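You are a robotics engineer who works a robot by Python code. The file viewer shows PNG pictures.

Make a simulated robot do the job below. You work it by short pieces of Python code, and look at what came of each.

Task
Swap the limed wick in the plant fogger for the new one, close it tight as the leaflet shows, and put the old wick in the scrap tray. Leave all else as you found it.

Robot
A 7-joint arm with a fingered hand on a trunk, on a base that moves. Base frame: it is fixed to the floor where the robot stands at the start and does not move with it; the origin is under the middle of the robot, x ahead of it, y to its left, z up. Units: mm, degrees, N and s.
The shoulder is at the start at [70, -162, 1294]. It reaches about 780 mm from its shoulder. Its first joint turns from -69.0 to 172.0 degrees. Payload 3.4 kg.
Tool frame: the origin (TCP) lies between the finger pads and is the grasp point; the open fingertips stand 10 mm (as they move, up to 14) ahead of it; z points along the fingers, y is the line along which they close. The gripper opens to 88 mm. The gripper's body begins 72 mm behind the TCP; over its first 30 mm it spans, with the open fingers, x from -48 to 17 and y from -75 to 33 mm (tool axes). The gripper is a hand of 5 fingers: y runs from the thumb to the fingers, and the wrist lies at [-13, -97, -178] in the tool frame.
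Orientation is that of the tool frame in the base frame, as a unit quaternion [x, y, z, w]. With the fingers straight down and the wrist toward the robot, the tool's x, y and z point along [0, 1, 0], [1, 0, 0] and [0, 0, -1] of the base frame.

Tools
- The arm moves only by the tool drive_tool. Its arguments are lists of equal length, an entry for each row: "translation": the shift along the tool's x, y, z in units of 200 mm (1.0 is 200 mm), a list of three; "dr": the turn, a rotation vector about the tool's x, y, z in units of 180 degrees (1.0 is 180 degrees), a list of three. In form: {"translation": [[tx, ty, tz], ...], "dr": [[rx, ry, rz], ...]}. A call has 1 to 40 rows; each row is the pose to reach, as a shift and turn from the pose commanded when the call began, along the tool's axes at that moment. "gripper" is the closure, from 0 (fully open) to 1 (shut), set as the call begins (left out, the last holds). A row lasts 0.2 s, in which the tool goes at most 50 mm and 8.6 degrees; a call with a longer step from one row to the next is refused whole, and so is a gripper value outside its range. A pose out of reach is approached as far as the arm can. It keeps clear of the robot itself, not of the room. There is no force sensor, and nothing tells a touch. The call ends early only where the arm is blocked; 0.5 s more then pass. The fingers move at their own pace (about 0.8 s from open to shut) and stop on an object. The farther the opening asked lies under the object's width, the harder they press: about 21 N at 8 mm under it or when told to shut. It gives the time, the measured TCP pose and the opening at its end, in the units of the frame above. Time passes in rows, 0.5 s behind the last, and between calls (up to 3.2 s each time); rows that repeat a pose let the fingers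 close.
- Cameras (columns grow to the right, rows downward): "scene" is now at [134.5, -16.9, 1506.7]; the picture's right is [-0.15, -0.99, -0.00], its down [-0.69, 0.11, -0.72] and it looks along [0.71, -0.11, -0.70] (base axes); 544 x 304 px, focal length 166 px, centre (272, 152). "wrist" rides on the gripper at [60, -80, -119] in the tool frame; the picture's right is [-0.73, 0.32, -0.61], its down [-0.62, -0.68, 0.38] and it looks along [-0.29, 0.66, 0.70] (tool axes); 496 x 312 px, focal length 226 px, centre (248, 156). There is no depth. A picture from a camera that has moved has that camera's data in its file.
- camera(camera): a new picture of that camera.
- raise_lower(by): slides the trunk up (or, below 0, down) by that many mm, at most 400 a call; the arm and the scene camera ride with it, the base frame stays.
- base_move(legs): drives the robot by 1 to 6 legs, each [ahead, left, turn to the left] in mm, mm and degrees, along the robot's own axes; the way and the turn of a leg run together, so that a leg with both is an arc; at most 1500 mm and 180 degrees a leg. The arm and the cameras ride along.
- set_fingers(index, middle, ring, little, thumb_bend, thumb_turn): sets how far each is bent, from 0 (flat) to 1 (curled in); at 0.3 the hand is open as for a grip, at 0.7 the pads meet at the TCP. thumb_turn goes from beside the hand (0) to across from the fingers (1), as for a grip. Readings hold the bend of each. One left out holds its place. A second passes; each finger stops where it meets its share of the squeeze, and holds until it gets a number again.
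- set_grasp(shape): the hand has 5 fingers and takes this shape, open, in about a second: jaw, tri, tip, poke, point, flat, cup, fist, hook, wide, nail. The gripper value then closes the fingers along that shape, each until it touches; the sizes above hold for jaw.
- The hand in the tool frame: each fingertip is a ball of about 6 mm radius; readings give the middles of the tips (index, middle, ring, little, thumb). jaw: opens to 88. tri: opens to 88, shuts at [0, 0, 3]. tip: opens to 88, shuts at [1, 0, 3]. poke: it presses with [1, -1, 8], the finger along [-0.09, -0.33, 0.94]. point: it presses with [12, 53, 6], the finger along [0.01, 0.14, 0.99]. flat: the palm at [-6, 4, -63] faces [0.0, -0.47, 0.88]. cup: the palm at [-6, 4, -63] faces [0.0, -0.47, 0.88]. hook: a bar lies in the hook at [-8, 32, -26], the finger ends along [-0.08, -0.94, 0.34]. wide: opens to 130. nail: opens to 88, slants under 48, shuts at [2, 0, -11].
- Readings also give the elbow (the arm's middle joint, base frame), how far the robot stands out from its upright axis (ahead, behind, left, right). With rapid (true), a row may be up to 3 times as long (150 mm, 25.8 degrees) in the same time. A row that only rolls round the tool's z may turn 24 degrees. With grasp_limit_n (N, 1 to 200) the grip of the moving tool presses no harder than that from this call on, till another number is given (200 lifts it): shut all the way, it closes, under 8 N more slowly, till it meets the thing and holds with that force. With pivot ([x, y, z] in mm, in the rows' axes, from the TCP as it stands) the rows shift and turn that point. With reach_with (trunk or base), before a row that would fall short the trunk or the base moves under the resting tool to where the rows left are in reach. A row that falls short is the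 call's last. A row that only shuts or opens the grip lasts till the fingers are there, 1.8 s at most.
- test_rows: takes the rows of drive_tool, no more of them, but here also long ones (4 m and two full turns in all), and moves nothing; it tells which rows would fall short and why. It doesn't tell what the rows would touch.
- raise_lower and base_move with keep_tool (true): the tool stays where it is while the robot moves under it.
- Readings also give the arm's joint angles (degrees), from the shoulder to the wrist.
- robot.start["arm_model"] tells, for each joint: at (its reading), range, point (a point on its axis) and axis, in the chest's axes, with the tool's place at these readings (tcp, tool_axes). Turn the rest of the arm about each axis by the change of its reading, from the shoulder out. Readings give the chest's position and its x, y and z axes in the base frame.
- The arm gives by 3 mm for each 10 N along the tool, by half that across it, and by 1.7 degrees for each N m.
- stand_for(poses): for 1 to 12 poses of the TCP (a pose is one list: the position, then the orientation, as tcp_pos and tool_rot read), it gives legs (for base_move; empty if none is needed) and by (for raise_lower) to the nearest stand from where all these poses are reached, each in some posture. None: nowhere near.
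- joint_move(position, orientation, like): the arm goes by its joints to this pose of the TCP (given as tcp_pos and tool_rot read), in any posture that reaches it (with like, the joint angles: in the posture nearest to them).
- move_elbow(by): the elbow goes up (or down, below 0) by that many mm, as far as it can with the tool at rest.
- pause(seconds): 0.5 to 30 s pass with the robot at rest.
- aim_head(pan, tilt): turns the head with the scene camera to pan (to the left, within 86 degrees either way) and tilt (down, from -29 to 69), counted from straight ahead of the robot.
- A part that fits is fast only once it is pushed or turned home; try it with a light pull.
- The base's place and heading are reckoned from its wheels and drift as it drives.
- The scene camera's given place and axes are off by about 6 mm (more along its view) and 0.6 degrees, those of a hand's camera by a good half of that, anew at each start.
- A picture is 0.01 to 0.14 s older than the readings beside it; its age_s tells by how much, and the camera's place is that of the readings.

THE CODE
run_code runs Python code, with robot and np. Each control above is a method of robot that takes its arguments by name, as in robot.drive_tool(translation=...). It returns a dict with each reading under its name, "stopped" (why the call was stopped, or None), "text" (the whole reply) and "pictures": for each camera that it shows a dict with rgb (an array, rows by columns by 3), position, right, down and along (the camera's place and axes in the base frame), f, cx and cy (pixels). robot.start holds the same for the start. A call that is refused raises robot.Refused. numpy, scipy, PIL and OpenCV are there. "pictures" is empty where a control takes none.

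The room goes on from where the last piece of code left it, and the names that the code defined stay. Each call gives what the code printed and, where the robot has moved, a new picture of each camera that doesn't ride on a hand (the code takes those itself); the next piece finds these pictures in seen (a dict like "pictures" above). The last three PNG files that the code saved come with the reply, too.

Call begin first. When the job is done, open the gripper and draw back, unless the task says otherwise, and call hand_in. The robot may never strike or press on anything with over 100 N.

Request:
begin()

```text
The code runs in /workdir/runs/start0.
time_s: 0.0
tcp_pos: [309.2, -408.1, 1066.9]
tool_rot: [0.706, 0.708, 0.0, -0.001]
width: 87.7
shape: jaw
bend: [0.3, 0.3, 0.3, 0.3, 0.3, 0.97]
fingertips: [[5.6, 49.5, 2.0], [-9.0, 49.9, 4.0], [-22.7, 50.0, -0.7], [-36.4, 47.7, -16.2], [-0.1, -50.0, 1.4]]
joint angles: [55.1, 116.8, -80.4, 129.8, 69.0, -28.7, 28.4]
elbow: [-20.2, -454.3, 1363.8]
trunk travel left (down, up): [-781.0, 159.0]
robot x, y, heading: [0.6, 2.7, 0.5]
stands out: [372.0, 261.0, 261.0, 514.0]
chest position: [-1.1, -4.1, 1294.4]
chest axes: [[1.0, 0.0, 0.0005], [0.0, 1.0, 0.0024], [-0.0005, -0.0024, 1.0]]
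head pan, tilt: [-8.8, 44.1]
at 0 s; pictures: scene
```

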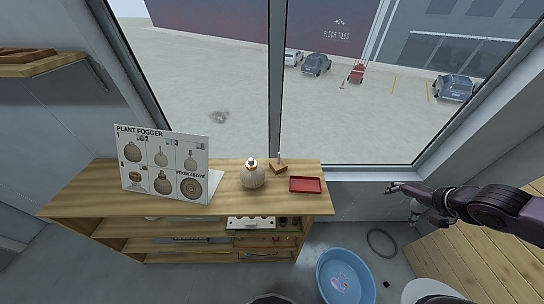

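```python
from PIL import Image
import json
print({k:(v if k!='pictures' else None) for k,v in robot.start.items() if k!='text'})
p=robot.start['pictures']['scene']
print({k:v for k,v in p.items() if k!='rgb'})
im=Image.fromarray(p['rgb'])
im.crop((100,110,340,230)).resize((1440,720),Image.LANCZOS).save('a.png')
w=robot.camera(camera='wrist')
print(w['text'])
Image.fromarray(w['pictures']['wrist']['rgb']).resize((992,624),Image.LANCZOS).save('b.png')
```

```text
{'stopped': None, 'time_s': 0.0, 'tcp_pos': [309.2, -408.1, 1066.9], 'tool_rot': [0.706, 0.708, 0.0, -0.001], 'width': 87.7, 'shape': 'jaw', 'bend': [0.3, 0.3, 0.3, 0.3, 0.3, 0.97], 'fingertips': [[5.6, 49.5, 2.0], [-9.0, 49.9, 4.0], [-22.7, 50.0, -0.7], [-36.4, 47.7, -16.2], [-0.1, -50.0, 1.4]], 'joint angles': [55.1, 116.8, -80.4, 129.8, 69.0, -28.7, 28.4], 'elbow': [-20.2, -454.3, 1363.8], 'trunk travel left (down, up)': [-781.0, 159.0], 'robot x, y, heading': [0.6, 2.7, 0.5], 'stands out': [372.0, 261.0, 261.0, 514.0], 'chest position': [-1.1, -4.1, 1294.4], 'chest axes': [[1.0, 0.0, 0.0005], [0.0, 1.0, 0.0024], [-0.0005, -0.0024, 1.0]], 'head pan, tilt': [-8.8, 44.1], 'pictures': None, 'arm_model': {'at': [55.05, 116.79, -80.36, 129.77, 69.0, -28.67, 28.4], 'range': [[-66.0, 170.0], [-23.0, 147.0], [-147.0, 147.0], [2.0, 144.0], [-164.0, 164.0], [-81.0, 81.0], [-172.0, 172.0]], 'point': [[70.6, -92.0, 0.2], [70.6, -158.5, 0.4], [36.4, -241.2, 24.5], [-20.2, -446.8, 70.4], [58.8, -455.4, 32.0], [212.2, -414.9, -47.5], [245.3, -414.9, -91.5]], 'axis': [[0.0, -1.0, 0.0024], [-0.5732, -0.002, -0.8194], [-0.3694, -0.892, 0.2606], [0.4426, 0.0777, 0.8933], [0.8643, 0.2284, -0.4481], [0.3815, -0.8782, 0.2884], [0.6012, -0.0012, -0.7991]], 'slides': [False, False, False, False, False, False, False], 'tcp': [309.0,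 -402.6, -225.5], 'tool_axes': [[-0.0017, 1.0, -0.0028], [1.0, 0.0017, -0.0008], [-0.0008, -0.0028, -1.0]]}}
{'position': array([ 134.5,  -16.9, 1506.7]), 'right': array([-0.1537, -0.9881, -0.0025]), 'down': array([-0.6871,  0.1087, -0.7184]), 'along': array([ 0.7101, -0.1087, -0.6957]), 'f': 165.6, 'cx': 272.0, 'cy': 152.0, 'age_s': 0.029}
taken
at 0 s; pictures: a.png, b.png
```

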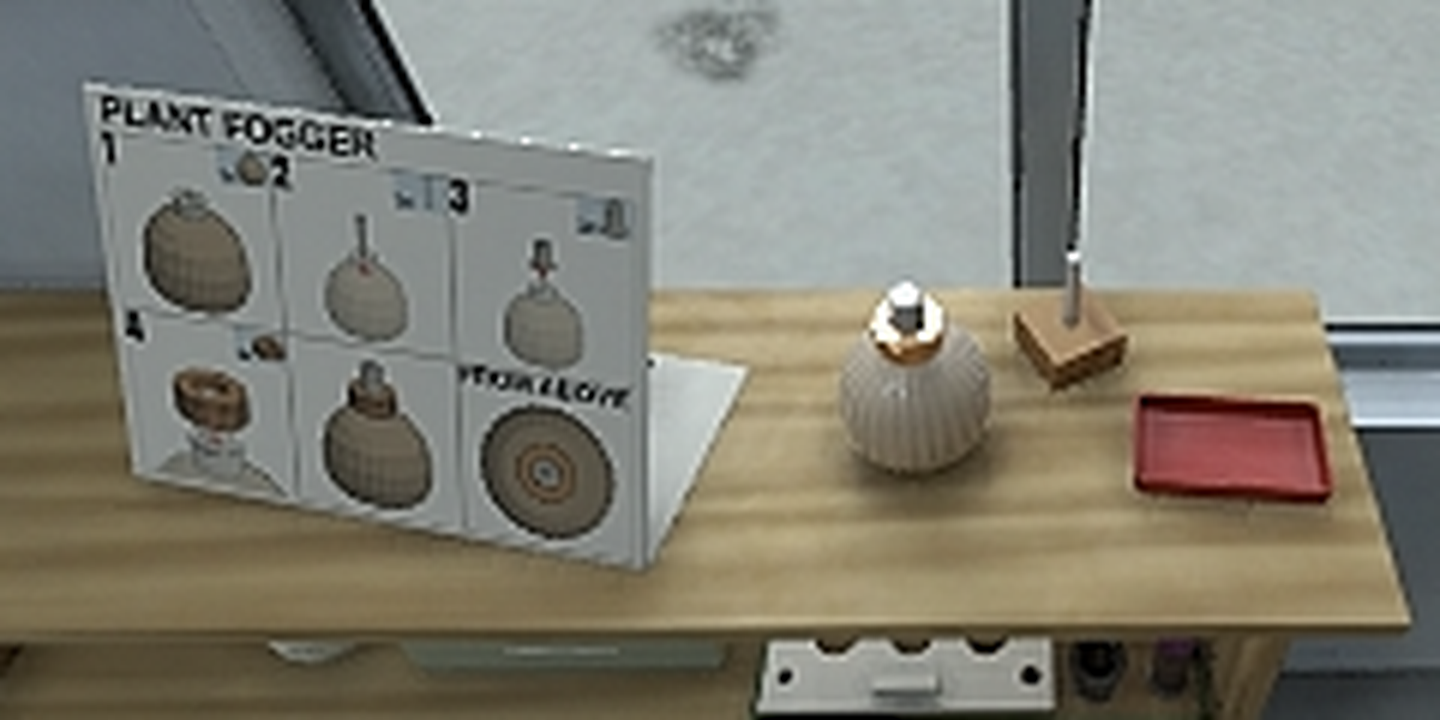

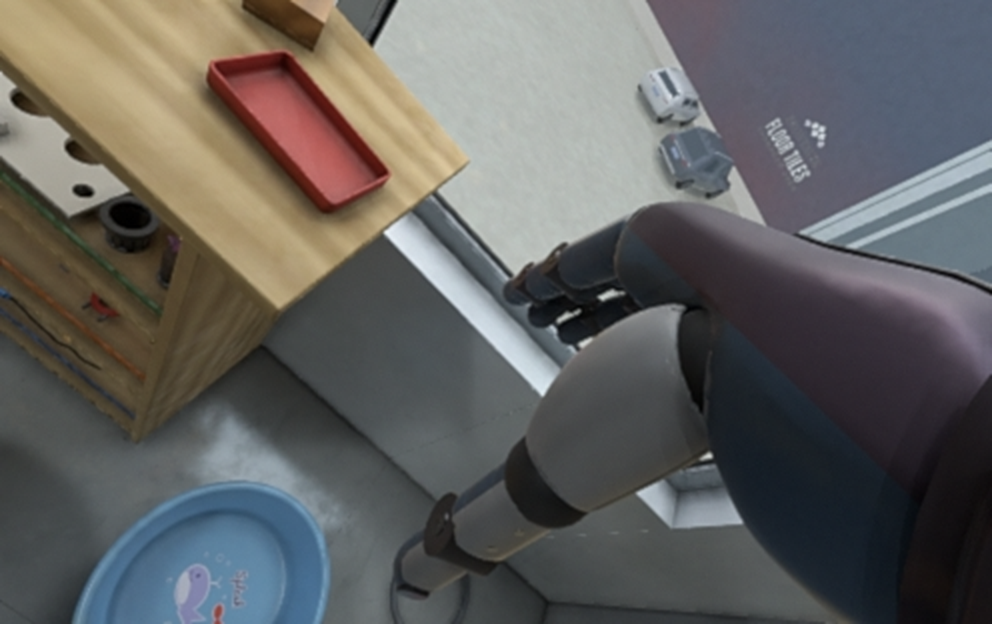

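```python
from scipy.spatial.transform import Rotation as Rot
np.set_printoptions(precision=1,suppress=True)
def ray(p,u,v):
    d=np.array(p['along'])+np.array(p['right'])*(u-p['cx'])/p['f']+np.array(p['down'])*(v-p['cy'])/p['f']
    return np.array(p['position'],float),d/np.linalg.norm(d)
def tri(obs):
    A=np.zeros((3,3));b=np.zeros(3)
    for p,u,v in obs:
        o,d=ray(p,u,v);M=np.eye(3)-np.outer(d,d);A+=M;b+=M@o
    x=np.linalg.solve(A,b)
    res=[np.linalg.norm(np.cross(x-ray(p,u,v)[0],ray(p,u,v)[1])) for p,u,v in obs]
    return x,np.array(res)
def onz(p,u,v,z):
    o,d=ray(p,u,v);return o+d*(z-o[2])/d[2]
def proj(p,x):
    d=np.array(x,float)-p['position'];z=d@p['along']
    return np.array([p['cx']+p['f']*(d@p['right'])/z,p['cy']+p['f']*(d@p['down'])/z])
S0=p;W0=w['pictures']['wrist']
print({k:v for k,v in W0.items() if k!='rgb'})
print(tri([(S0,335,214.5),(W0,139,155)]))
print(tri([(S0,318.8,158.5),(W0,234,80)]))
print(tri([(S0,100+1332/6,110+497/6),(W0,326/2,208/2)]))
print(tri([(S0,100+1135/6,110+490/6),(W0,208/2,66/2)]))
```

```text
{'position': array([ 227.4, -348.6, 1186.1]), 'right': array([ 0.3, -0.7,  0.6]), 'down': array([-0.7, -0.6, -0.4]), 'along': array([ 0.7, -0.3, -0.7]), 'f': 226.2, 'cx': 248.0, 'cy': 156.0, 'age_s': 0.037}
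(array([ 407.1, -325.1,  834.3]), array([0.1, 0.1]))
(array([ 719.1, -367.3,  843.5]), array([0.8, 0.8]))
(array([ 499.8, -298.2,  858.9]), array([1.2, 1.2]))
(array([ 531.8, -155.9,  859.4]), array([2.1, 2.1]))
at 0 s; pictures: none, as the robot has not moved
```

```python
c=lambda x,y:(100+x/6,110+y/6)
print('fogger base',onz(S0,*c(915,440),838), onz(S0,*c(915,395),880), onz(S0,*c(905,325),940))
print('block',onz(S0,*c(1072,322),865),onz(S0,*c(1055,388),838))
print('leaflet',onz(S0,*c(135,478),838),onz(S0,*c(645,570),838),onz(S0,*c(748,368),838))
print('table',onz(S0,37,215,838),onz(S0,92,158,838))
def show(p,name,box=None,s=3):
    im=Image.fromarray(p['rgb'])
    if box: im=im.crop(box)
    im.resize((int(im.width*s),int(im.height*s)),Image.LANCZOS).save(name)
r=robot.aim_head(pan=0,tilt=69); print(r['text'])
show(robot.camera(camera='scene')['pictures']['scene'],'a.png',s=2.5)
r=robot.aim_head(pan=15,tilt=44)
show(robot.camera(camera='scene')['pictures']['scene'],'b.png',s=2.5)
```

```text
fogger base [615.7   5.8 838. ] [628.2   1.4 880. ] [649.    2.5 940. ]
block [ 698. -138.  865.] [ 650.3 -115.2  838. ]
leaflet [675.  613.7 838. ] [532.3 208.  838. ] [713.  143.2 838. ]
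table [596.4 907.7 838. ] [927.1 884.5 838. ]
time_s: 1.3
tcp_pos: [308.8, -408.5, 1066.7]
tool_rot: [0.706, 0.708, 0.001, -0.001]
width: 87.7
shape: jaw
bend: [0.3, 0.3, 0.3, 0.3, 0.3, 0.97]
fingertips: [[5.6, 49.5, 2.0], [-9.0, 49.9, 4.0], [-22.7, 50.0, -0.7], [-36.4, 47.7, -16.2], [-0.1, -50.0, 1.4]]
joint angles: [55.0, 116.9, -80.4, 129.7, 69.2, -28.4, 28.2]
elbow: [-20.2, -454.3, 1363.8]
trunk travel left (down, up): [-781.0, 159.0]
robot x, y, heading: [0.6, 2.7, 0.5]
stands out: [371.0, 261.0, 261.0, 514.0]
chest position: [-1.1, -4.1, 1294.4]
chest axes: [[1.0, 0.0, 0.0005], [0.0, 1.0, 0.0024], [-0.0005, -0.0024, 1.0]]
head pan, tilt: [0.1, 68.7]
at 3 s; pictures: scene, a.png, b.png
```

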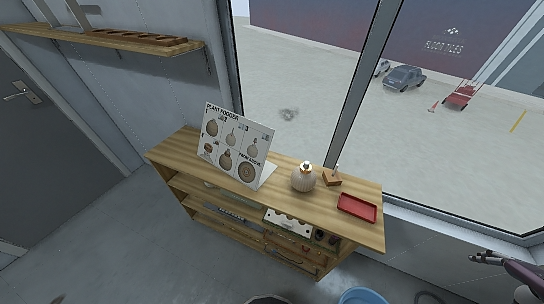

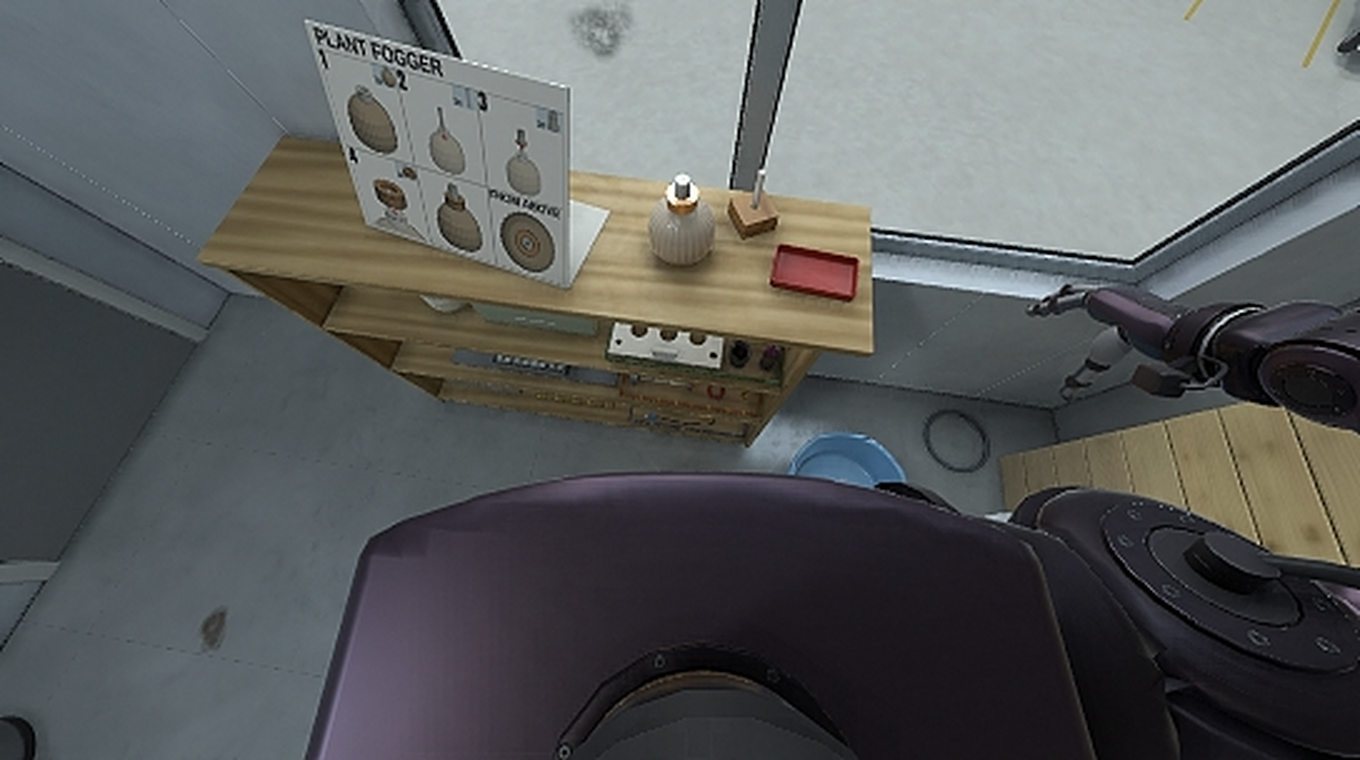

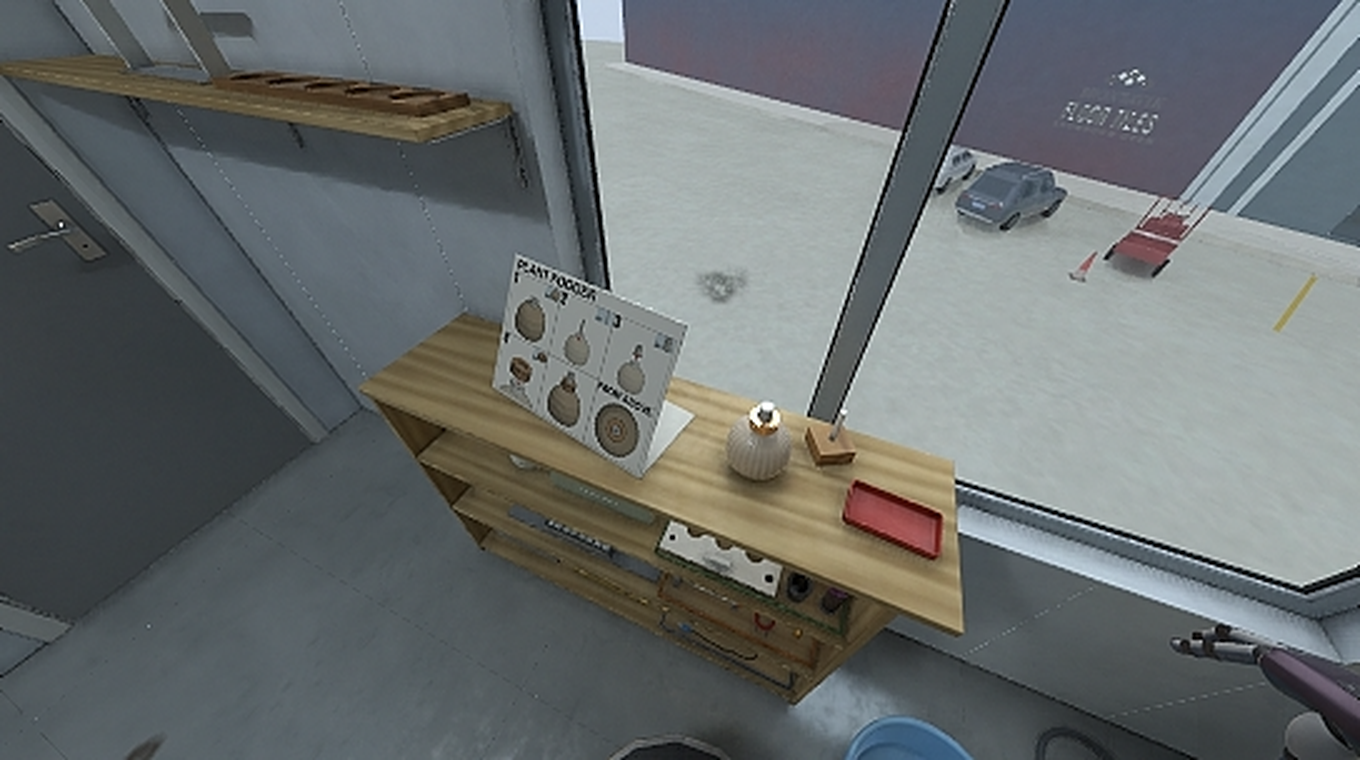

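```python
from scipy.spatial.transform import Slerp
ST={}
def upd(r,cmd=False):
    ST['r']=r; ST['p']=np.array(r['tcp_pos'],float); ST['R']=Rot.from_quat(r['tool_rot'])
    if cmd: ST['cp']=ST['p'].copy(); ST['cR']=ST['R']
    return r
upd(r,True)
def brief(r):
    print('t',r['time_s'],'stop',r['stopped'],'tcp',r['tcp_pos'],'rot',r['tool_rot'],'w',r['width'],'J',r['joint angles'])
def mkrows(poses):
    cp,cR=ST['cp'],ST['cR']
    T=[(cR.inv().apply(np.array(P,float)-cp)/200).tolist() for P,R in poses]
    D=[((cR.inv()*R).as_rotvec()/np.pi).tolist() for P,R in poses]
    return T,D
def interp(P0,R0,P1,R1,step=30,astep=7):
    P0=np.array(P0,float);P1=np.array(P1,float)
    rv=(R0.inv()*R1).as_rotvec()
    n=max(1,int(np.ceil(max(np.linalg.norm(P1-P0)/step,np.degrees(np.linalg.norm(rv))/astep))))
    return [(P0+(P1-P0)*k/n,R0*Rot.from_rotvec(rv*k/n)) for k in range(1,n+1)]
def run(poses,quiet=False,**kw):
    for i in range(0,len(poses),40):
        ch=poses[i:i+40];T,D=mkrows(ch)
        r=robot.drive_tool(translation=T,dr=D,**kw);upd(r)
        ST['cp']=np.array(ch[-1][0],float);ST['cR']=ch[-1][1]
        if r['stopped']:
            print('STOPPED',r['text']);upd(r,True);return r
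    if not quiet:
        brief(r);print('   err',ST['p']-ST['cp'],np.degrees((ST['R']*ST['cR'].inv()).as_rotvec()))
    return r
def goto(P=None,R=None,step=30,astep=7,hold=0,**kw):
    P=ST['cp'] if P is None else P; R=ST['cR'] if R is None else R
    ps=interp(ST['cp'],ST['cR'],P,R,step,astep); ps+=[ps[-1]]*hold
    return run(ps,**kw)
def test(poses):
    T,D=mkrows(poses); r=robot.test_rows(translation=T,dr=D); print(r['text']); return r
def cam(n): return robot.camera(camera=n)['pictures'][n]
CP=np.array([60,-80,-119.]);
Rw=Rot.from_quat(robot.start['tool_rot'])
CM=Rw.inv().apply(np.array([W0['right'],W0['down'],W0['along']])).T  # columns in tool
CP=Rw.inv().apply(W0['position']-np.array(robot.start['tcp_pos']))
print(CP,np.round(CM,3).tolist())
def campose(pos,target,roll=0):
    a=np.array(target,float)-np.array(pos,float);a/=np.linalg.norm(a)
    rt=np.cross(a,[0,0,1]);rt/=np.linalg.norm(rt);dn=np.cross(a,rt)
    M=Rot.from_matrix(np.array([rt,dn,a]).T)*Rot.from_euler('z',roll,degrees=True)
    R=M*Rot.from_matrix(CM).inv()
    return np.array(pos,float)-R.apply(CP),R
for roll in (-60,-30,0,30,60,90):
    P,R=campose([380,300,1100],[600,380,990],roll)
    print(roll,P,np.round(R.as_matrix().T,2).tolist(),'wrist',P+R.apply([-13,-97,-178]))
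    test([(P,R)])
```

```text
[  59.9  -81.8 -119. ] [[-0.727, -0.623, -0.29], [0.322, -0.681, 0.658], [-0.607, 0.385, 0.695]]
-60 [ 512.3  324.2 1020.2] [[-0.68, 0.71, -0.16], [0.66, 0.7, 0.28], [0.31, 0.08, -0.95]] wrist [ 401.1  232.6 1163.5]
would fall short: row 1 (row 1: joint 4 at its end (1 is at the shoulder); short by 640.0 mm and 40.0 degrees; the last pose is in reach with the trunk moved by -50.0 mm; with reach_with the robot looks for a place from which the rows are in reach)
fingertips at the last pose, as now bent (base frame): [[542.0, 364.0, 1031.0], [553.0, 354.0, 1032.0], [562.0, 344.0, 1037.0], [564.0, 332.0, 1054.0], [480.0, 291.0, 1005.0]]
-30 [ 504.9  333.1 1012. ] [[-0.5, 0.82, 0.28], [0.84, 0.37, 0.4], [0.22, 0.44, -0.87]] wrist [ 390.4  208.9 1124.8]
would fall short: row 1 (row 1: joint 4 at its end (1 is at the shoulder); short by 637.0 mm and 33.0 degrees; another posture of the arm reaches the last pose; with reach_with the robot looks for a place from which the rows are in reach)
fingertips at the last pose, as now bent (base frame): [[545.0, 358.0, 1030.0], [553.0, 347.0, 1026.0], [559.0, 334.0, 1025.0], [560.0, 316.0, 1034.0], [464.0, 317.0, 990.0]]
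0 [ 499.1  345.9 1009.8] [[-0.25, 0.68, 0.69], [0.94, 0.0, 0.34], [0.23, 0.73, -0.64]] wrist [ 370.   207.1 1082.8]
would fall short: row 1 (row 1: joint 4 at its end (1 is at the shoulder); short by 639.0 mm and 41.0 degrees; another posture of the arm reaches the last pose; with reach_with the robot looks for a place from which the rows are in reach)
fingertips at the last pose, as now bent (base frame): [[545.0, 352.0, 1028.0], [550.0, 344.0, 1018.0], [552.0, 332.0, 1010.0], [550.0, 311.0, 1011.0], [453.0, 348.0, 992.0]]
30 [ 496.5  359.2 1014.2] [[0.01, 0.34, 0.94], [0.94, -0.32, 0.11], [0.33, 0.89, -0.32]] wrist [ 345.5  227.8 1048.8]
would fall short: row 1 (row 1: joint 4 at its end (1 is at the shoulder); short by 645.0 mm and 58.0 degrees; the last pose is in reach with the trunk moved by -150.0 mm; with reach_with the robot looks for a place from which the rows are in reach)
fingertips at the last pose, as now bent (base frame): [[544.0, 349.0, 1023.0], [545.0, 345.0, 1009.0], [544.0, 337.0, 997.0], [537.0, 319.0, 990.0], [450.0, 378.0, 1008.0]]
60 [ 497.7  369.4 1024.1] [[0.19, -0.12, 0.97], [0.84, -0.49, -0.22], [0.51, 0.86, 0.01]] wrist [ 323.5  265.3 1032. ]
would fall short: row 1 (row 1: joint 4 at its end (1 is at the shoulder); short by 646.0 mm and 79.0 degrees; no clear posture reaches the last pose from here; it does with the base 0.0 mm ahead and 100.0 to the left and the trunk moved by -150.0; with reach_with the robot looks for a place from which the rows are in reach)
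fingertips at the last pose, as now bent (base frame): [[541.0, 348.0, 1017.0], [540.0, 350.0, 1003.0], [536.0, 349.0, 990.0], [524.0, 338.0, 977.0], [457.0, 397.0, 1034.0]]
90 [ 502.5  373.7 1036.8] [[0.26, -0.57, 0.78], [0.66, -0.48, -0.57], [0.7, 0.66, 0.25]] wrist [ 309.7  309.6 1036.8]
would fall short: row 1 (row 1: joint 4 at its end (1 is at the shoulder); short by 641.0 mm and 100.0 degrees; no clear posture reaches the last pose from here; it does with the base -71.0 mm ahead and 71.0 to the left and the trunk moved by -300.0; with reach_with the robot looks for a place from which the rows are in reach)
fingertips at the last pose, as now bent (base frame): [[538.0, 350.0, 1012.0], [536.0, 358.0, 1001.0], [530.0, 364.0, 989.0], [514.0, 362.0, 976.0], [471.0, 400.0, 1065.0]]
at 3 s; pictures: scene
```

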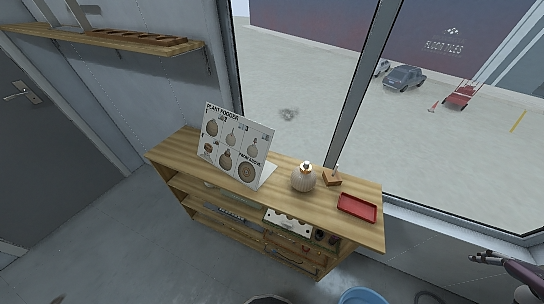

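```python
r=robot.base_move(legs=[[60,420,0]]); brief(upd(r,True)); print(r['robot x, y, heading'])
r=robot.raise_lower(by=-200,keep_tool=True); brief(upd(r,True))
r=robot.aim_head(pan=0,tilt=32); upd(r,True)
S=cam('scene'); show(S,'a.png',(150,60,400,250),5)
print(r['text'])
```

```text
t 5.6 stop None tcp [371.1, 11.7, 1068.1] rot [0.706, 0.708, 0.0, -0.001] w 87.7 J [55.0, 116.8, -80.3, 129.8, 69.1, -28.6, 28.3]
[62.5, 420.2, 0.0]
t 9.0 stop None tcp [370.9, 11.5, 1068.2] rot [0.706, 0.708, 0.001, -0.001] w 87.7 J [55.5, 124.0, -39.8, 122.1, 111.2, -59.9, 9.0]
time_s: 10.2
tcp_pos: [370.8, 11.5, 1067.8]
tool_rot: [0.706, 0.708, 0.001, -0.001]
width: 87.7
shape: jaw
bend: [0.3, 0.3, 0.3, 0.3, 0.3, 0.97]
fingertips: [[5.6, 49.5, 2.0], [-9.0, 49.9, 4.0], [-22.7, 50.0, -0.7], [-36.4, 47.7, -16.2], [-0.1, -50.0, 1.4]]
joint angles: [55.5, 124.0, -40.0, 122.1, 111.1, -59.8, 9.0]
elbow: [14.9, -10.7, 1203.2]
trunk travel left (down, up): [-581.0, 359.0]
robot x, y, heading: [62.5, 420.2, 0.0]
stands out: [372.0, 261.0, 261.0, 501.0]
chest position: [61.6, 416.5, 1097.5]
chest axes: [[1.0, 0.002, 0.0005], [-0.002, 1.0, 0.0023], [-0.0005, -0.0023, 1.0]]
head pan, tilt: [0.1, 32.1]
at 10 s; pictures: scene, a.png
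```

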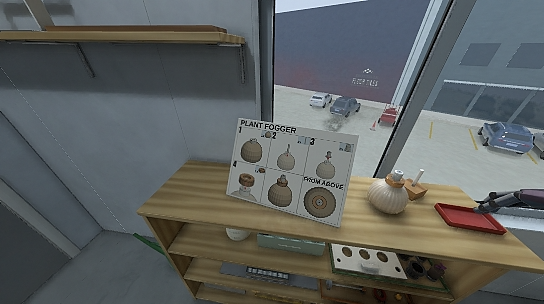

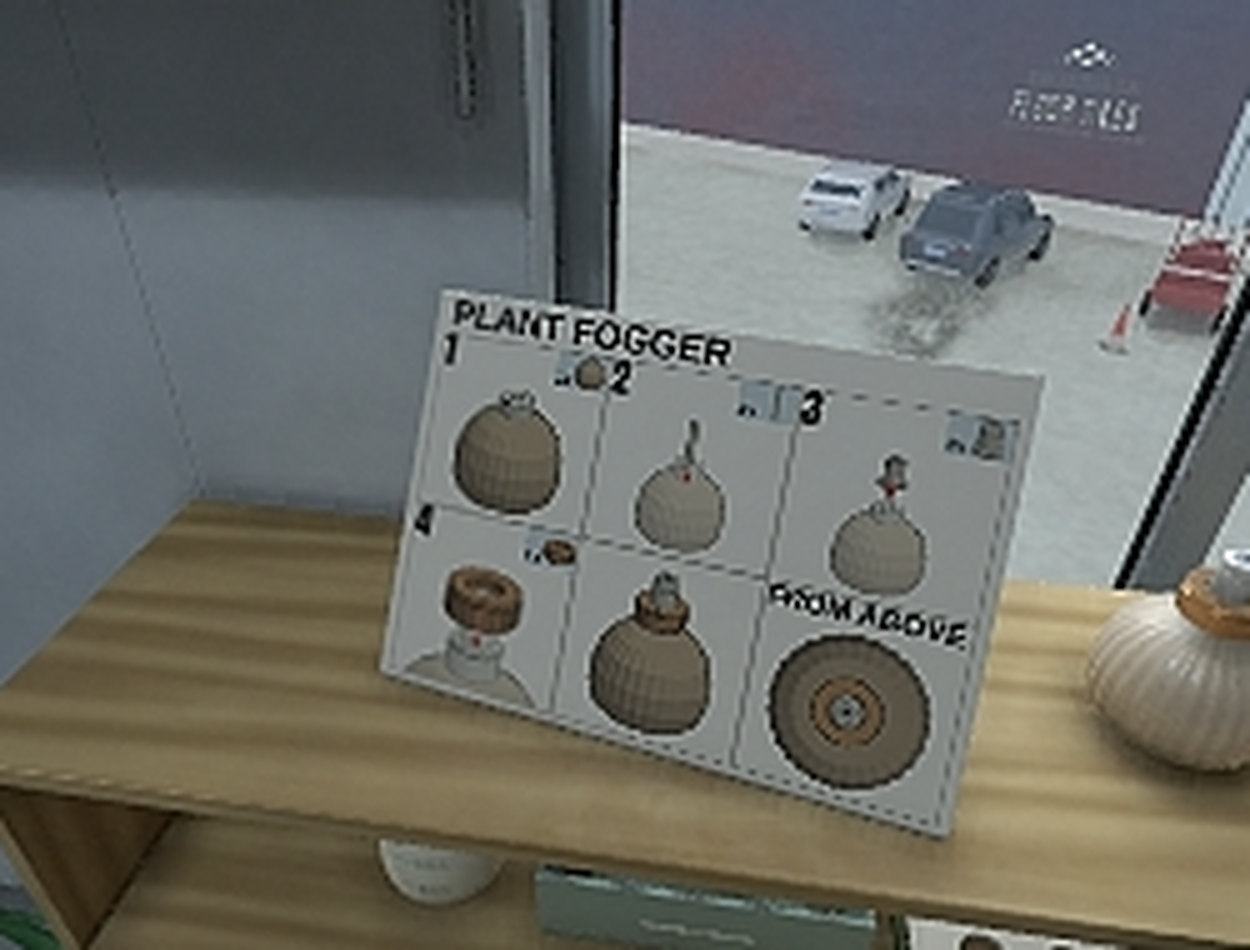

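```python
S1=S
d=lambda x,y:(150+x/5,60+y/5)
for a,b in [((85,83),(443,290)),((655,158),(1045,377)),((135,478),(380,672)),((645,570),(948,838))]:
    print(tri([(S0,*c(*a)),(S1,*d(*b))]))
for roll in (-60,-40,-20,0):
    P,R=campose([400,440,1080],[630,400,960],roll)
    print(roll,P,'wrist',P+R.apply([-13,-97,-178]))
    test([(np.array([430,200,1068]),ST['cR']),(P,R)])
```

```text
(array([ 808.3,  546.6, 1107.5]), array([3.6, 3.6]))
(array([ 671.3,  147.8, 1100.1]), array([2.3, 2.3]))
(array([658.1, 595.3, 855.6]), array([2.1, 2.1]))
(array([524.5, 204.3, 847.8]), array([1.7, 1.7]))
-60 [523.9 395.6 995.6] wrist [ 387.   370.6 1143.6]
would fall short: row 2 (row 2: joint 1, 2, 6 at its end (1 is at the shoulder); short by 5.0 mm and 0.0 degrees; another posture of the arm reaches the last pose; with reach_with the robot looks for a place from which the rows are in reach)
fingertips at the last pose, as now bent (base frame): [[568.0, 415.0, 1004.0], [573.0, 402.0, 1006.0], [575.0, 389.0, 1011.0], [572.0, 377.0, 1028.0], [477.0, 383.0, 981.0]]
-40 [522.  402.8 989.6] wrist [ 372.   358.  1119.1]
every row is in reach
fingertips at the last pose, as now bent (base frame): [[568.0, 411.0, 1005.0], [570.0, 398.0, 1002.0], [570.0, 383.0, 1003.0], [564.0, 368.0, 1015.0], [475.0, 403.0, 971.0]]
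-20 [521.7 411.7 986. ] wrist [ 357.3  355.9 1091.5]
would fall short: row 2 (row 2: joint 4 at its end (1 is at the shoulder); short by 159.0 mm and 23.0 degrees; another posture of the arm reaches the last pose; with reach_with the robot looks for a place from which the rows are in reach)
fingertips at the last pose, as now bent (base frame): [[566.0, 407.0, 1004.0], [567.0, 395.0, 997.0], [565.0, 381.0, 994.0], [556.0, 364.0, 1001.0], [476.0, 425.0, 966.0]]
0 [522.9 421.1 985.3] wrist [ 344.5  364.5 1064.2]
would fall short: row 2 (row 2: joint 4 at its end (1 is at the shoulder); short by 190.0 mm and 40.0 degrees; another posture of the arm reaches the last pose; with reach_with the robot looks for a place from which the rows are in reach)
fingertips at the last pose, as now bent (base frame): [[565.0, 404.0, 1002.0], [564.0, 394.0, 992.0], [560.0, 383.0, 984.0], [548.0, 366.0, 985.0], [482.0, 446.0, 969.0]]
at 10 s; pictures: scene
```

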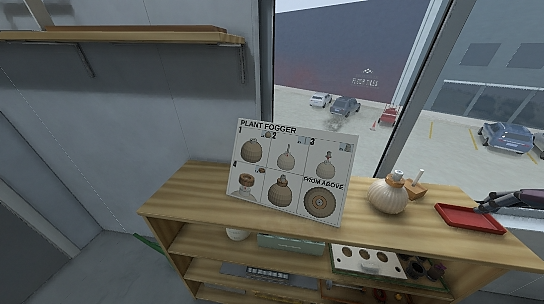

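```python
LC=np.array([665,373,975.]);LN=np.array([-0.81,0.28,0.52]);LN/=np.linalg.norm(LN)
r=robot.raise_lower(by=120,keep_tool=True); brief(upd(r,True))
P,R=campose(LC+270*LN,LC,-30)
print(P,[(P+R.apply(t)-LC)@LN for t in r['fingertips']])
t=test([(np.array([470,200,1100]),ST['cR']),(P,R)])
```

```text
t 12.5 stop None tcp [370.6, 11.0, 1067.5] rot [0.706, 0.708, 0.001, -0.001] w 87.7 J [55.3, 122.9, -64.2, 130.2, 91.9, -39.0, 15.3]
[ 555.2  398.7 1013.9] [np.float64(83.77395595474333), np.float64(77.88871398566972), np.float64(77.11917005495485), np.float64(85.43603081266163), np.float64(147.9943676492692)]
every row is in reach
fingertips at the last pose, as now bent (base frame): [[601.0, 394.0, 1028.0], [601.0, 380.0, 1023.0], [597.0, 366.0, 1022.0], [588.0, 351.0, 1032.0], [509.0, 413.0, 998.0]]
at 12 s; pictures: scene
```

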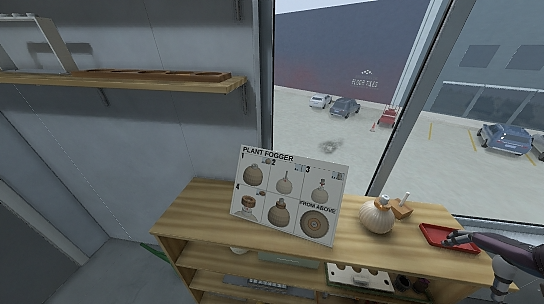

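```python
goto([470,200,1100]); goto(P,R,hold=2)
W=cam('wrist'); show(W,'a.png',s=3)
```

```text
t 15.6 stop None tcp [470.5, 203.2, 1099.8] rot [0.706, 0.708, 0.0, -0.001] w 87.7 J [88.6, 74.3, -77.0, 139.7, 65.1, -82.2, 65.9]
   err [ 0.5  3.2 -0.2] [-0.1  0.1  0. ]
t 18.4 stop None tcp [554.3, 401.9, 1012.6] rot [0.762, 0.611, 0.214, 0.024] w 87.8 J [103.3, 23.5, -126.8, 127.5, 23.7, -81.3, 143.4]
   err [-0.9  3.2 -1.3] [-0.2  0.2 -0.1]
at 18 s; pictures: scene, a.png
```

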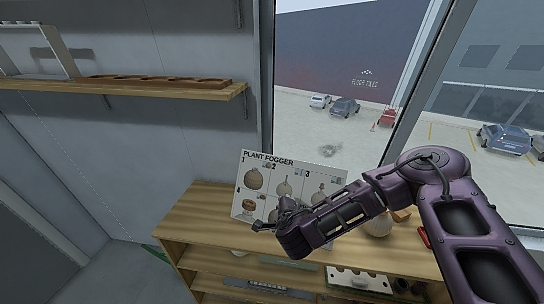

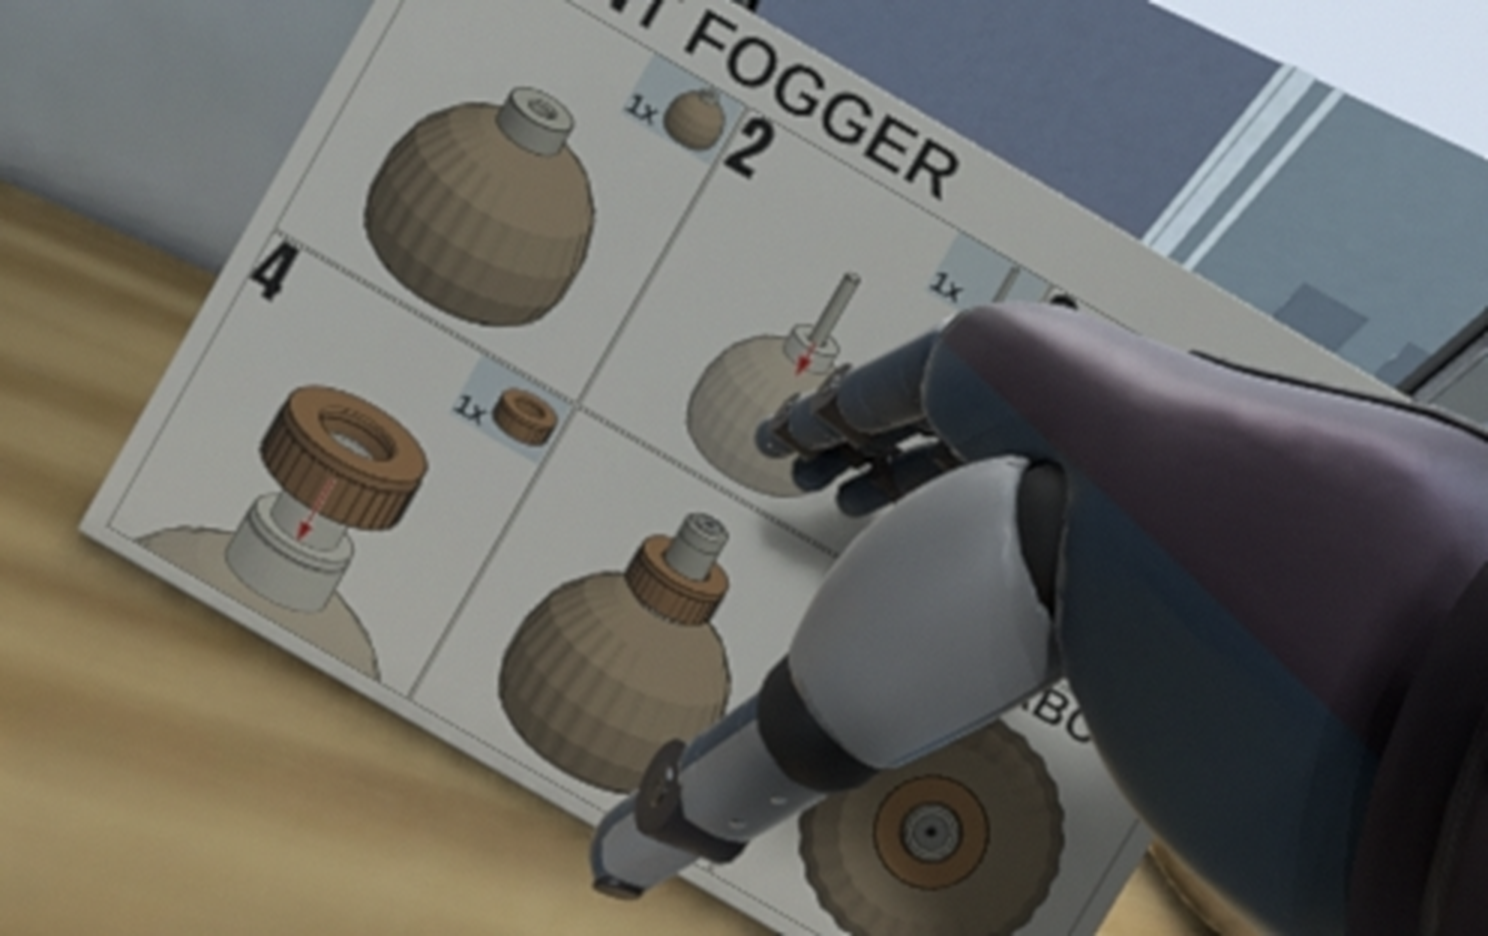

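```python
upd(ST['r'],True)
goto(ST['cp']+np.array([-0.33,-0.94,0])*210+np.array([10,0,20]),hold=2)
W=cam('wrist'); show(W,'a.png',s=3)
```

```text
t 20.7 stop None tcp [495.8, 202.2, 1032.5] rot [0.761, 0.611, 0.218, 0.022] w 87.8 J [99.3, 79.3, -121.5, 143.7, 12.5, -60.5, 109.7]
   err [ 0.8 -2.3 -0.1] [ 0.5 -0.2  0.1]
at 21 s; pictures: scene, a.png
```

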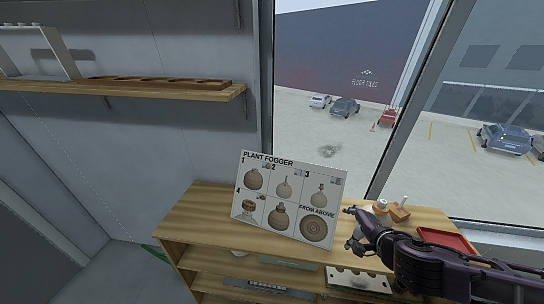

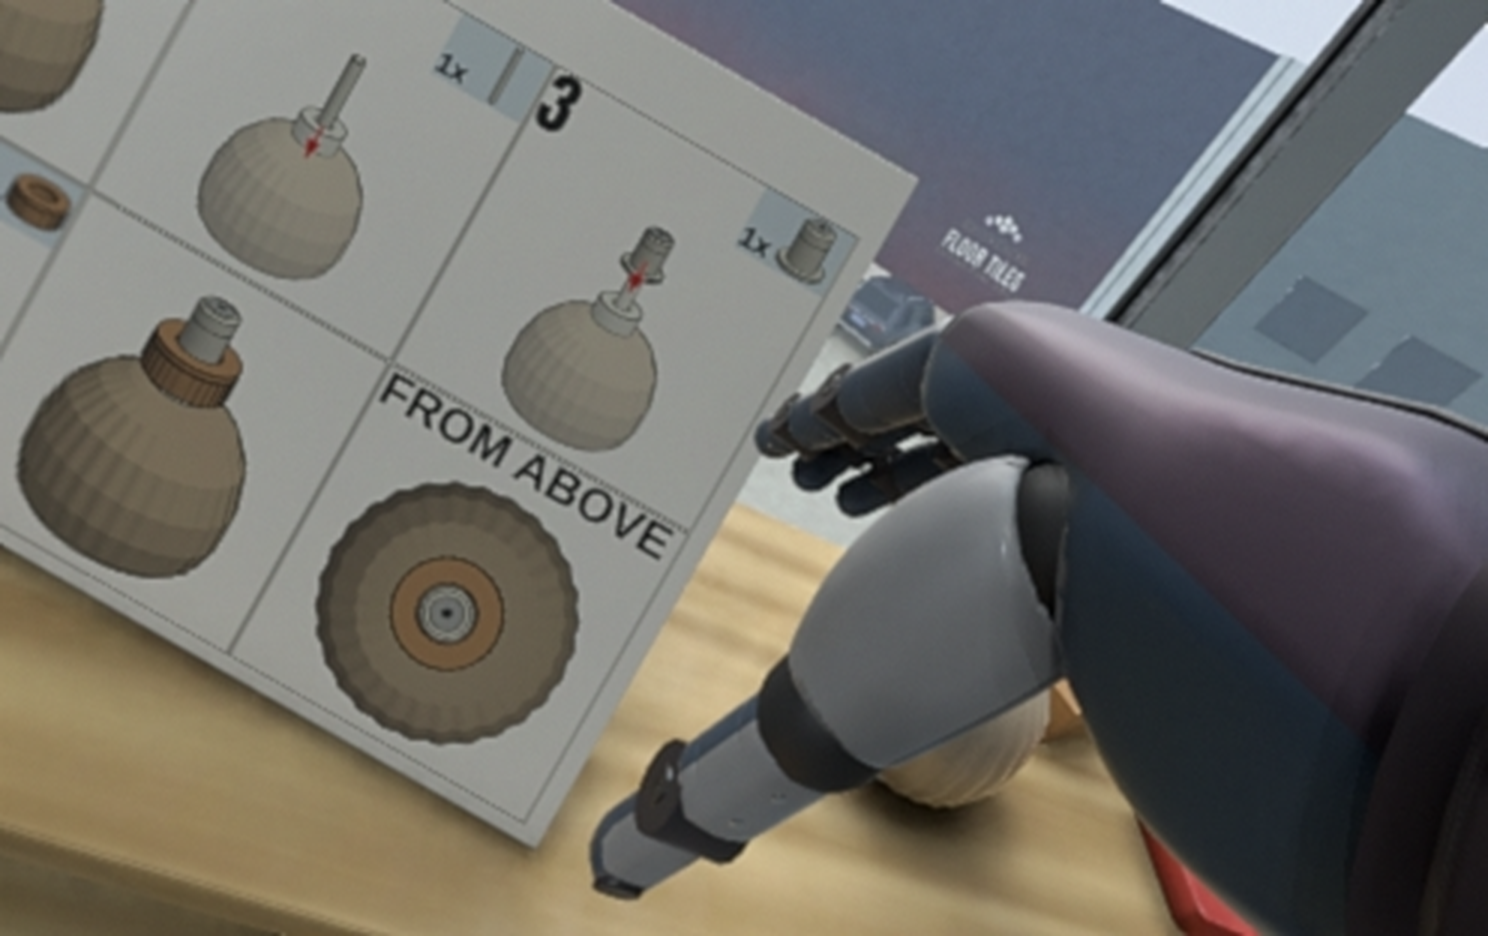

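```python
RD=Rot.from_matrix(np.array([[0,1,0],[1,0,0],[0,0,-1]]).T)
def Rz(a): return Rot.from_euler('z',a,degrees=True)*RD
upd(ST['r'],True)
goto([480,100,1120],RD,hold=1)
AM=robot.start['arm_model']
at=np.array(AM['at']);pts=np.array(AM['point']);axs=np.array(AM['axis']);axs/=np.linalg.norm(axs,axis=1)[:,None];rng=np.array(AM['range'])
T0=np.array(AM['tcp']);R0=Rot.from_matrix(np.array(AM['tool_axes']).T)
def fk(q,full=False):
    R=np.eye(3);t=np.zeros(3);J=[]
    for i in range(7):
        J.append((R@pts[i]+t,R@axs[i]))
        Ri=Rot.from_rotvec(axs[i]*np.radians(q[i]-at[i])).as_matrix()
        t=t+R@(pts[i]-Ri@pts[i]);R=R@Ri
    return (R@T0+t,R@R0.as_matrix(),J) if full else (R@T0+t,R@R0.as_matrix())
r=ST['r'];x,Rm=fk(r['joint angles']);CA=np.array(r['chest axes']).T
print(CA@x+r['chest position'],r['tcp_pos'],r['chest position'])
def ik(P,Rm,q0,it=60,w=0.3):
    q=np.array(q0,float);mid=rng.mean(1);half=(rng[:,1]-rng[:,0])/2
    for k in range(it):
        x,R,J=fk(q,True)
        e=np.r_[P-x,Rot.from_matrix(Rm@R.T).as_rotvec()*200]
        Jm=np.array([np.r_[np.cross(a,x-o),a*200] for o,a in J]).T*np.pi/180
        Ji=Jm.T@np.linalg.inv(Jm@Jm.T+0.05*np.eye(6))
        g=-((q-mid)/half)**5*8*(k<it-8)
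        dq=Ji@e+(np.eye(7)-Ji@Jm)@g
        dq*=min(1,15/np.abs(dq).max())
        q=np.clip(q+dq,rng[:,0],rng[:,1])
    x,R=fk(q)
    return q,np.linalg.norm(np.r_[P-x,Rot.from_matrix(Rm@R.T).as_rotvec()*200])
import time;t0=time.time()
for ch in ([60,0,1294],[60,150,1294],[60,150,1200],[60,150,1400],[60,300,1294],[0,150,1294]):
    out=[]
    for sgn in (1,-1):
        q=at.copy();last=None
        for a in range(0,200,15):
            q,e=ik(np.array([625,0,950])-ch,Rz(sgn*a).as_matrix(),q,it=40 if a==0 else 20)
            if e>3:break
            last=sgn*a
        out.append(last)
    print(ch,out)
print(time.time()-t0)
```

```text
t 23.1 stop None tcp [480.0, 102.1, 1120.5] rot [0.707, 0.707, 0.0, 0.001] w 87.8 J [119.5, 88.2, -105.8, 127.3, 75.0, -71.9, 41.6]
   err [0.  2.1 0.5] [-0.1 -0.1 -0. ]
[ 481.   105.2 1121.4] [480.0, 102.1, 1120.5] [61.9, 416.6, 1236.8]
[60, 0, 1294] [105, -60]
[60, 150, 1294] [105, -90]
[60, 150, 1200] [90, -90]
[60, 150, 1400] [75, -45]
[60, 300, 1294] [75, -90]
[0, 150, 1294] [75, -60]
1.3443081378936768
at 23 s; pictures: scene
```

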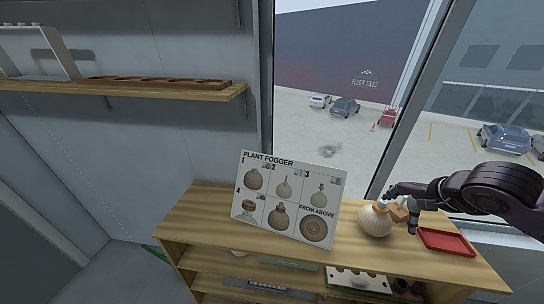

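```python
r=robot.base_move(legs=[[10,-310,0]]); brief(upd(r,True)); print(r['robot x, y, heading'],r['chest position'])
r=robot.aim_head(pan=-15,tilt=42); upd(r,True)
S2=cam('scene'); show(S2,'a.png',(200,90,400,220),7)
W1=cam('wrist'); show(W1,'b.png',s=3)
```

```text
t 25.8 stop None tcp [489.1, -210.5, 1119.7] rot [0.708, 0.707, 0.0, 0.001] w 87.8 J [119.4, 88.2, -105.9, 127.2, 74.9, -71.8, 41.5]
[70.1, 108.4, 0.2] [71.7, 104.0, 1237.4]
at 27 s; pictures: scene, a.png, b.png
```

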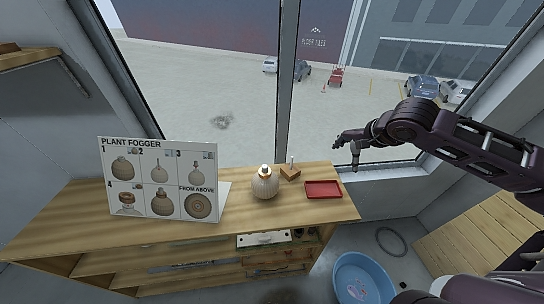

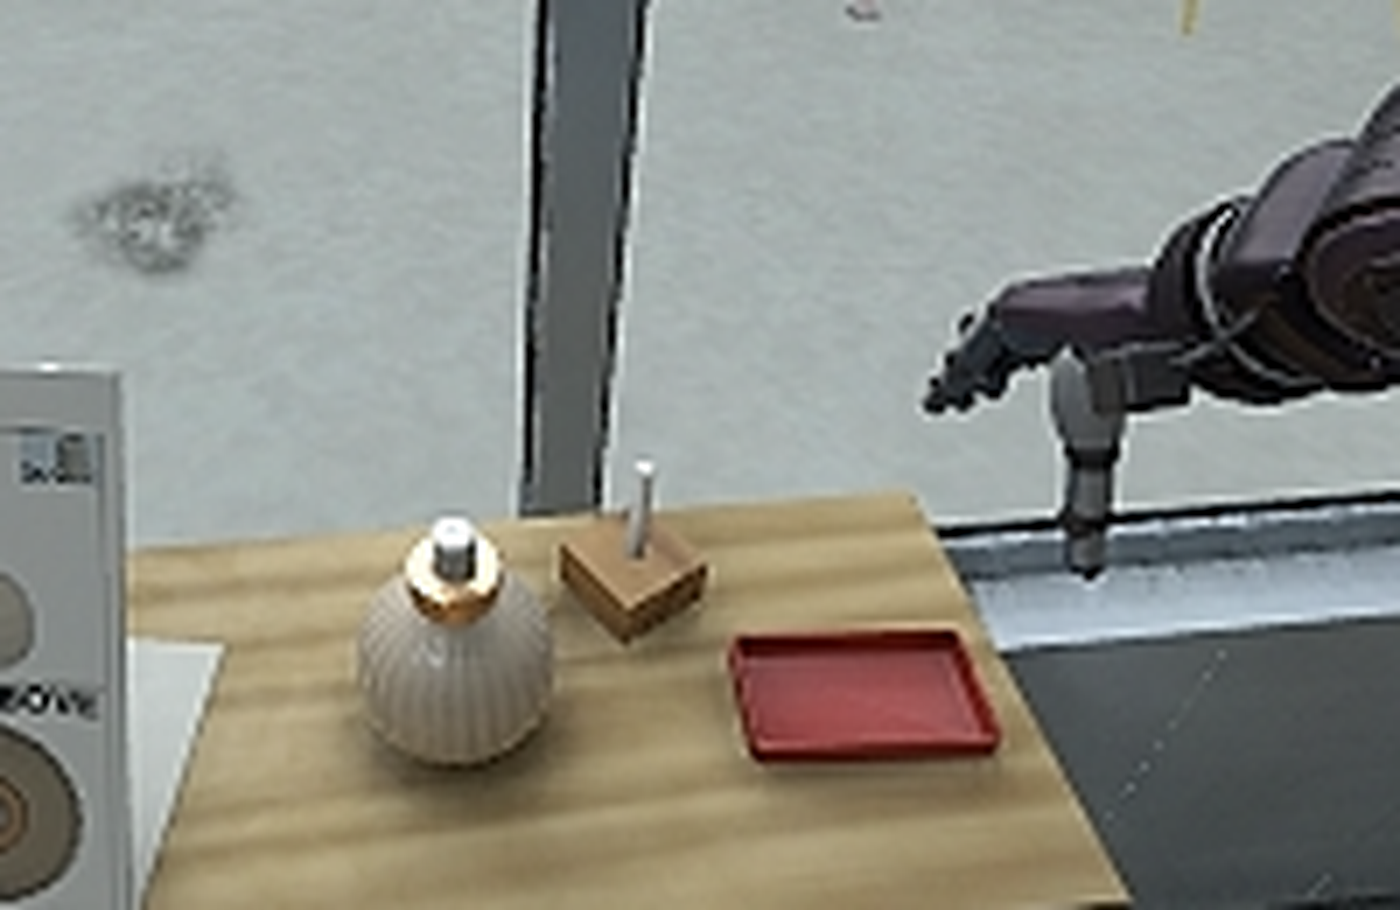

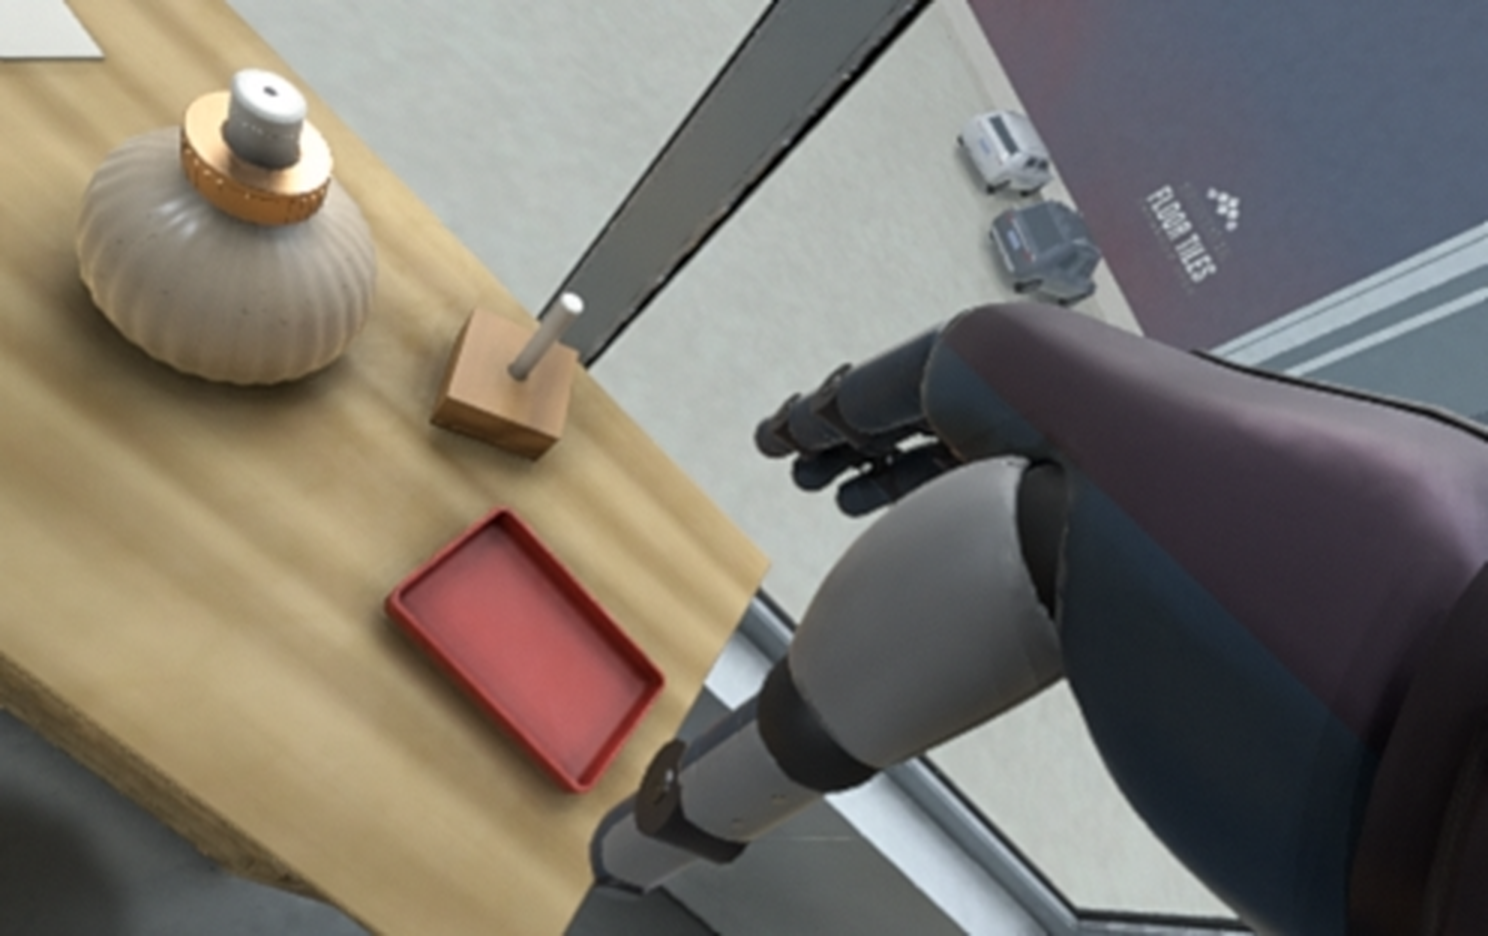

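```python
PICS={}
def snap(name,n='wrist'):
    r=robot.camera(camera=n);p=r['pictures'][n];p=dict(p)
    p['tp']=ST['p'].copy();p['tR']=ST['R'];p['tips']=ST['r']['fingertips'];PICS[name]=p;return p
def settle(s=0.6): return upd(robot.pause(seconds=s))
snap('w1')
e=lambda x,y:(200+x/7,90+y/7)
print('head top',tri([(S2,*e(453,533)),(W1,270/3,91/3)]))
print('wick top',tri([(S2,*e(645,467)),(W1,571/3,302/3)]))
print('wick base',tri([(S2,*e(637,553)),(W1,518/3,374/3)]))
print('table corner',tri([(S2,*e(912,490)),(W1,771/3,562/3)]))
```

```text
head top (array([624.5,  -1.3, 998.8]), array([0.6, 0.6]))
wick top (array([ 679.4, -133.4,  964.1]), array([0.6, 0.6]))
wick base (array([ 680.3, -134.8,  884.6]), array([0.4, 0.4]))
table corner (array([ 734.5, -380.8,  828.6]), array([1.7, 1.7]))
at 27 s; pictures: none, as the robot has not moved
```

```python
upd(ST['r'],True)
goto([600,-110,1075],Rz(0),hold=1);settle();show(snap('w2'),'a.png',s=3)
goto([640,-30,1075],Rz(60),hold=1);settle();show(snap('w3'),'b.png',s=3)
goto([625,-1,1050],Rz(0),hold=1);settle();show(snap('w4'),'c.png',s=3)
```

```text
t 29.4 stop None tcp [599.9, -110.2, 1073.4] rot [0.708, 0.707, 0.0, 0.001] w 87.8 J [106.4, 59.2, -108.7, 112.3, 63.6, -61.9, 61.7]
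   err [-0.1 -0.2 -1.6] [-0.1 -0.1 -0.1]
t 32.4 stop None tcp [638.5, -28.6, 1073.9] rot [0.257, 0.966, 0.001, -0.002] w 87.8 J [96.9, 45.4, -97.5, 83.1, 112.0, -54.7, -28.5]
   err [-1.5  1.4 -1.1] [0.2 0.2 0.2]
t 35.3 stop None tcp [624.8, -1.0, 1049.7] rot [0.708, 0.706, 0.001, -0.001] w 87.8 J [104.7, 39.2, -111.7, 106.8, 60.0, -63.0, 78.6]
   err [-0.2  0.  -0.3] [ 0.2  0.  -0.2]
at 36 s; pictures: scene, a.png, b.png, c.png
```

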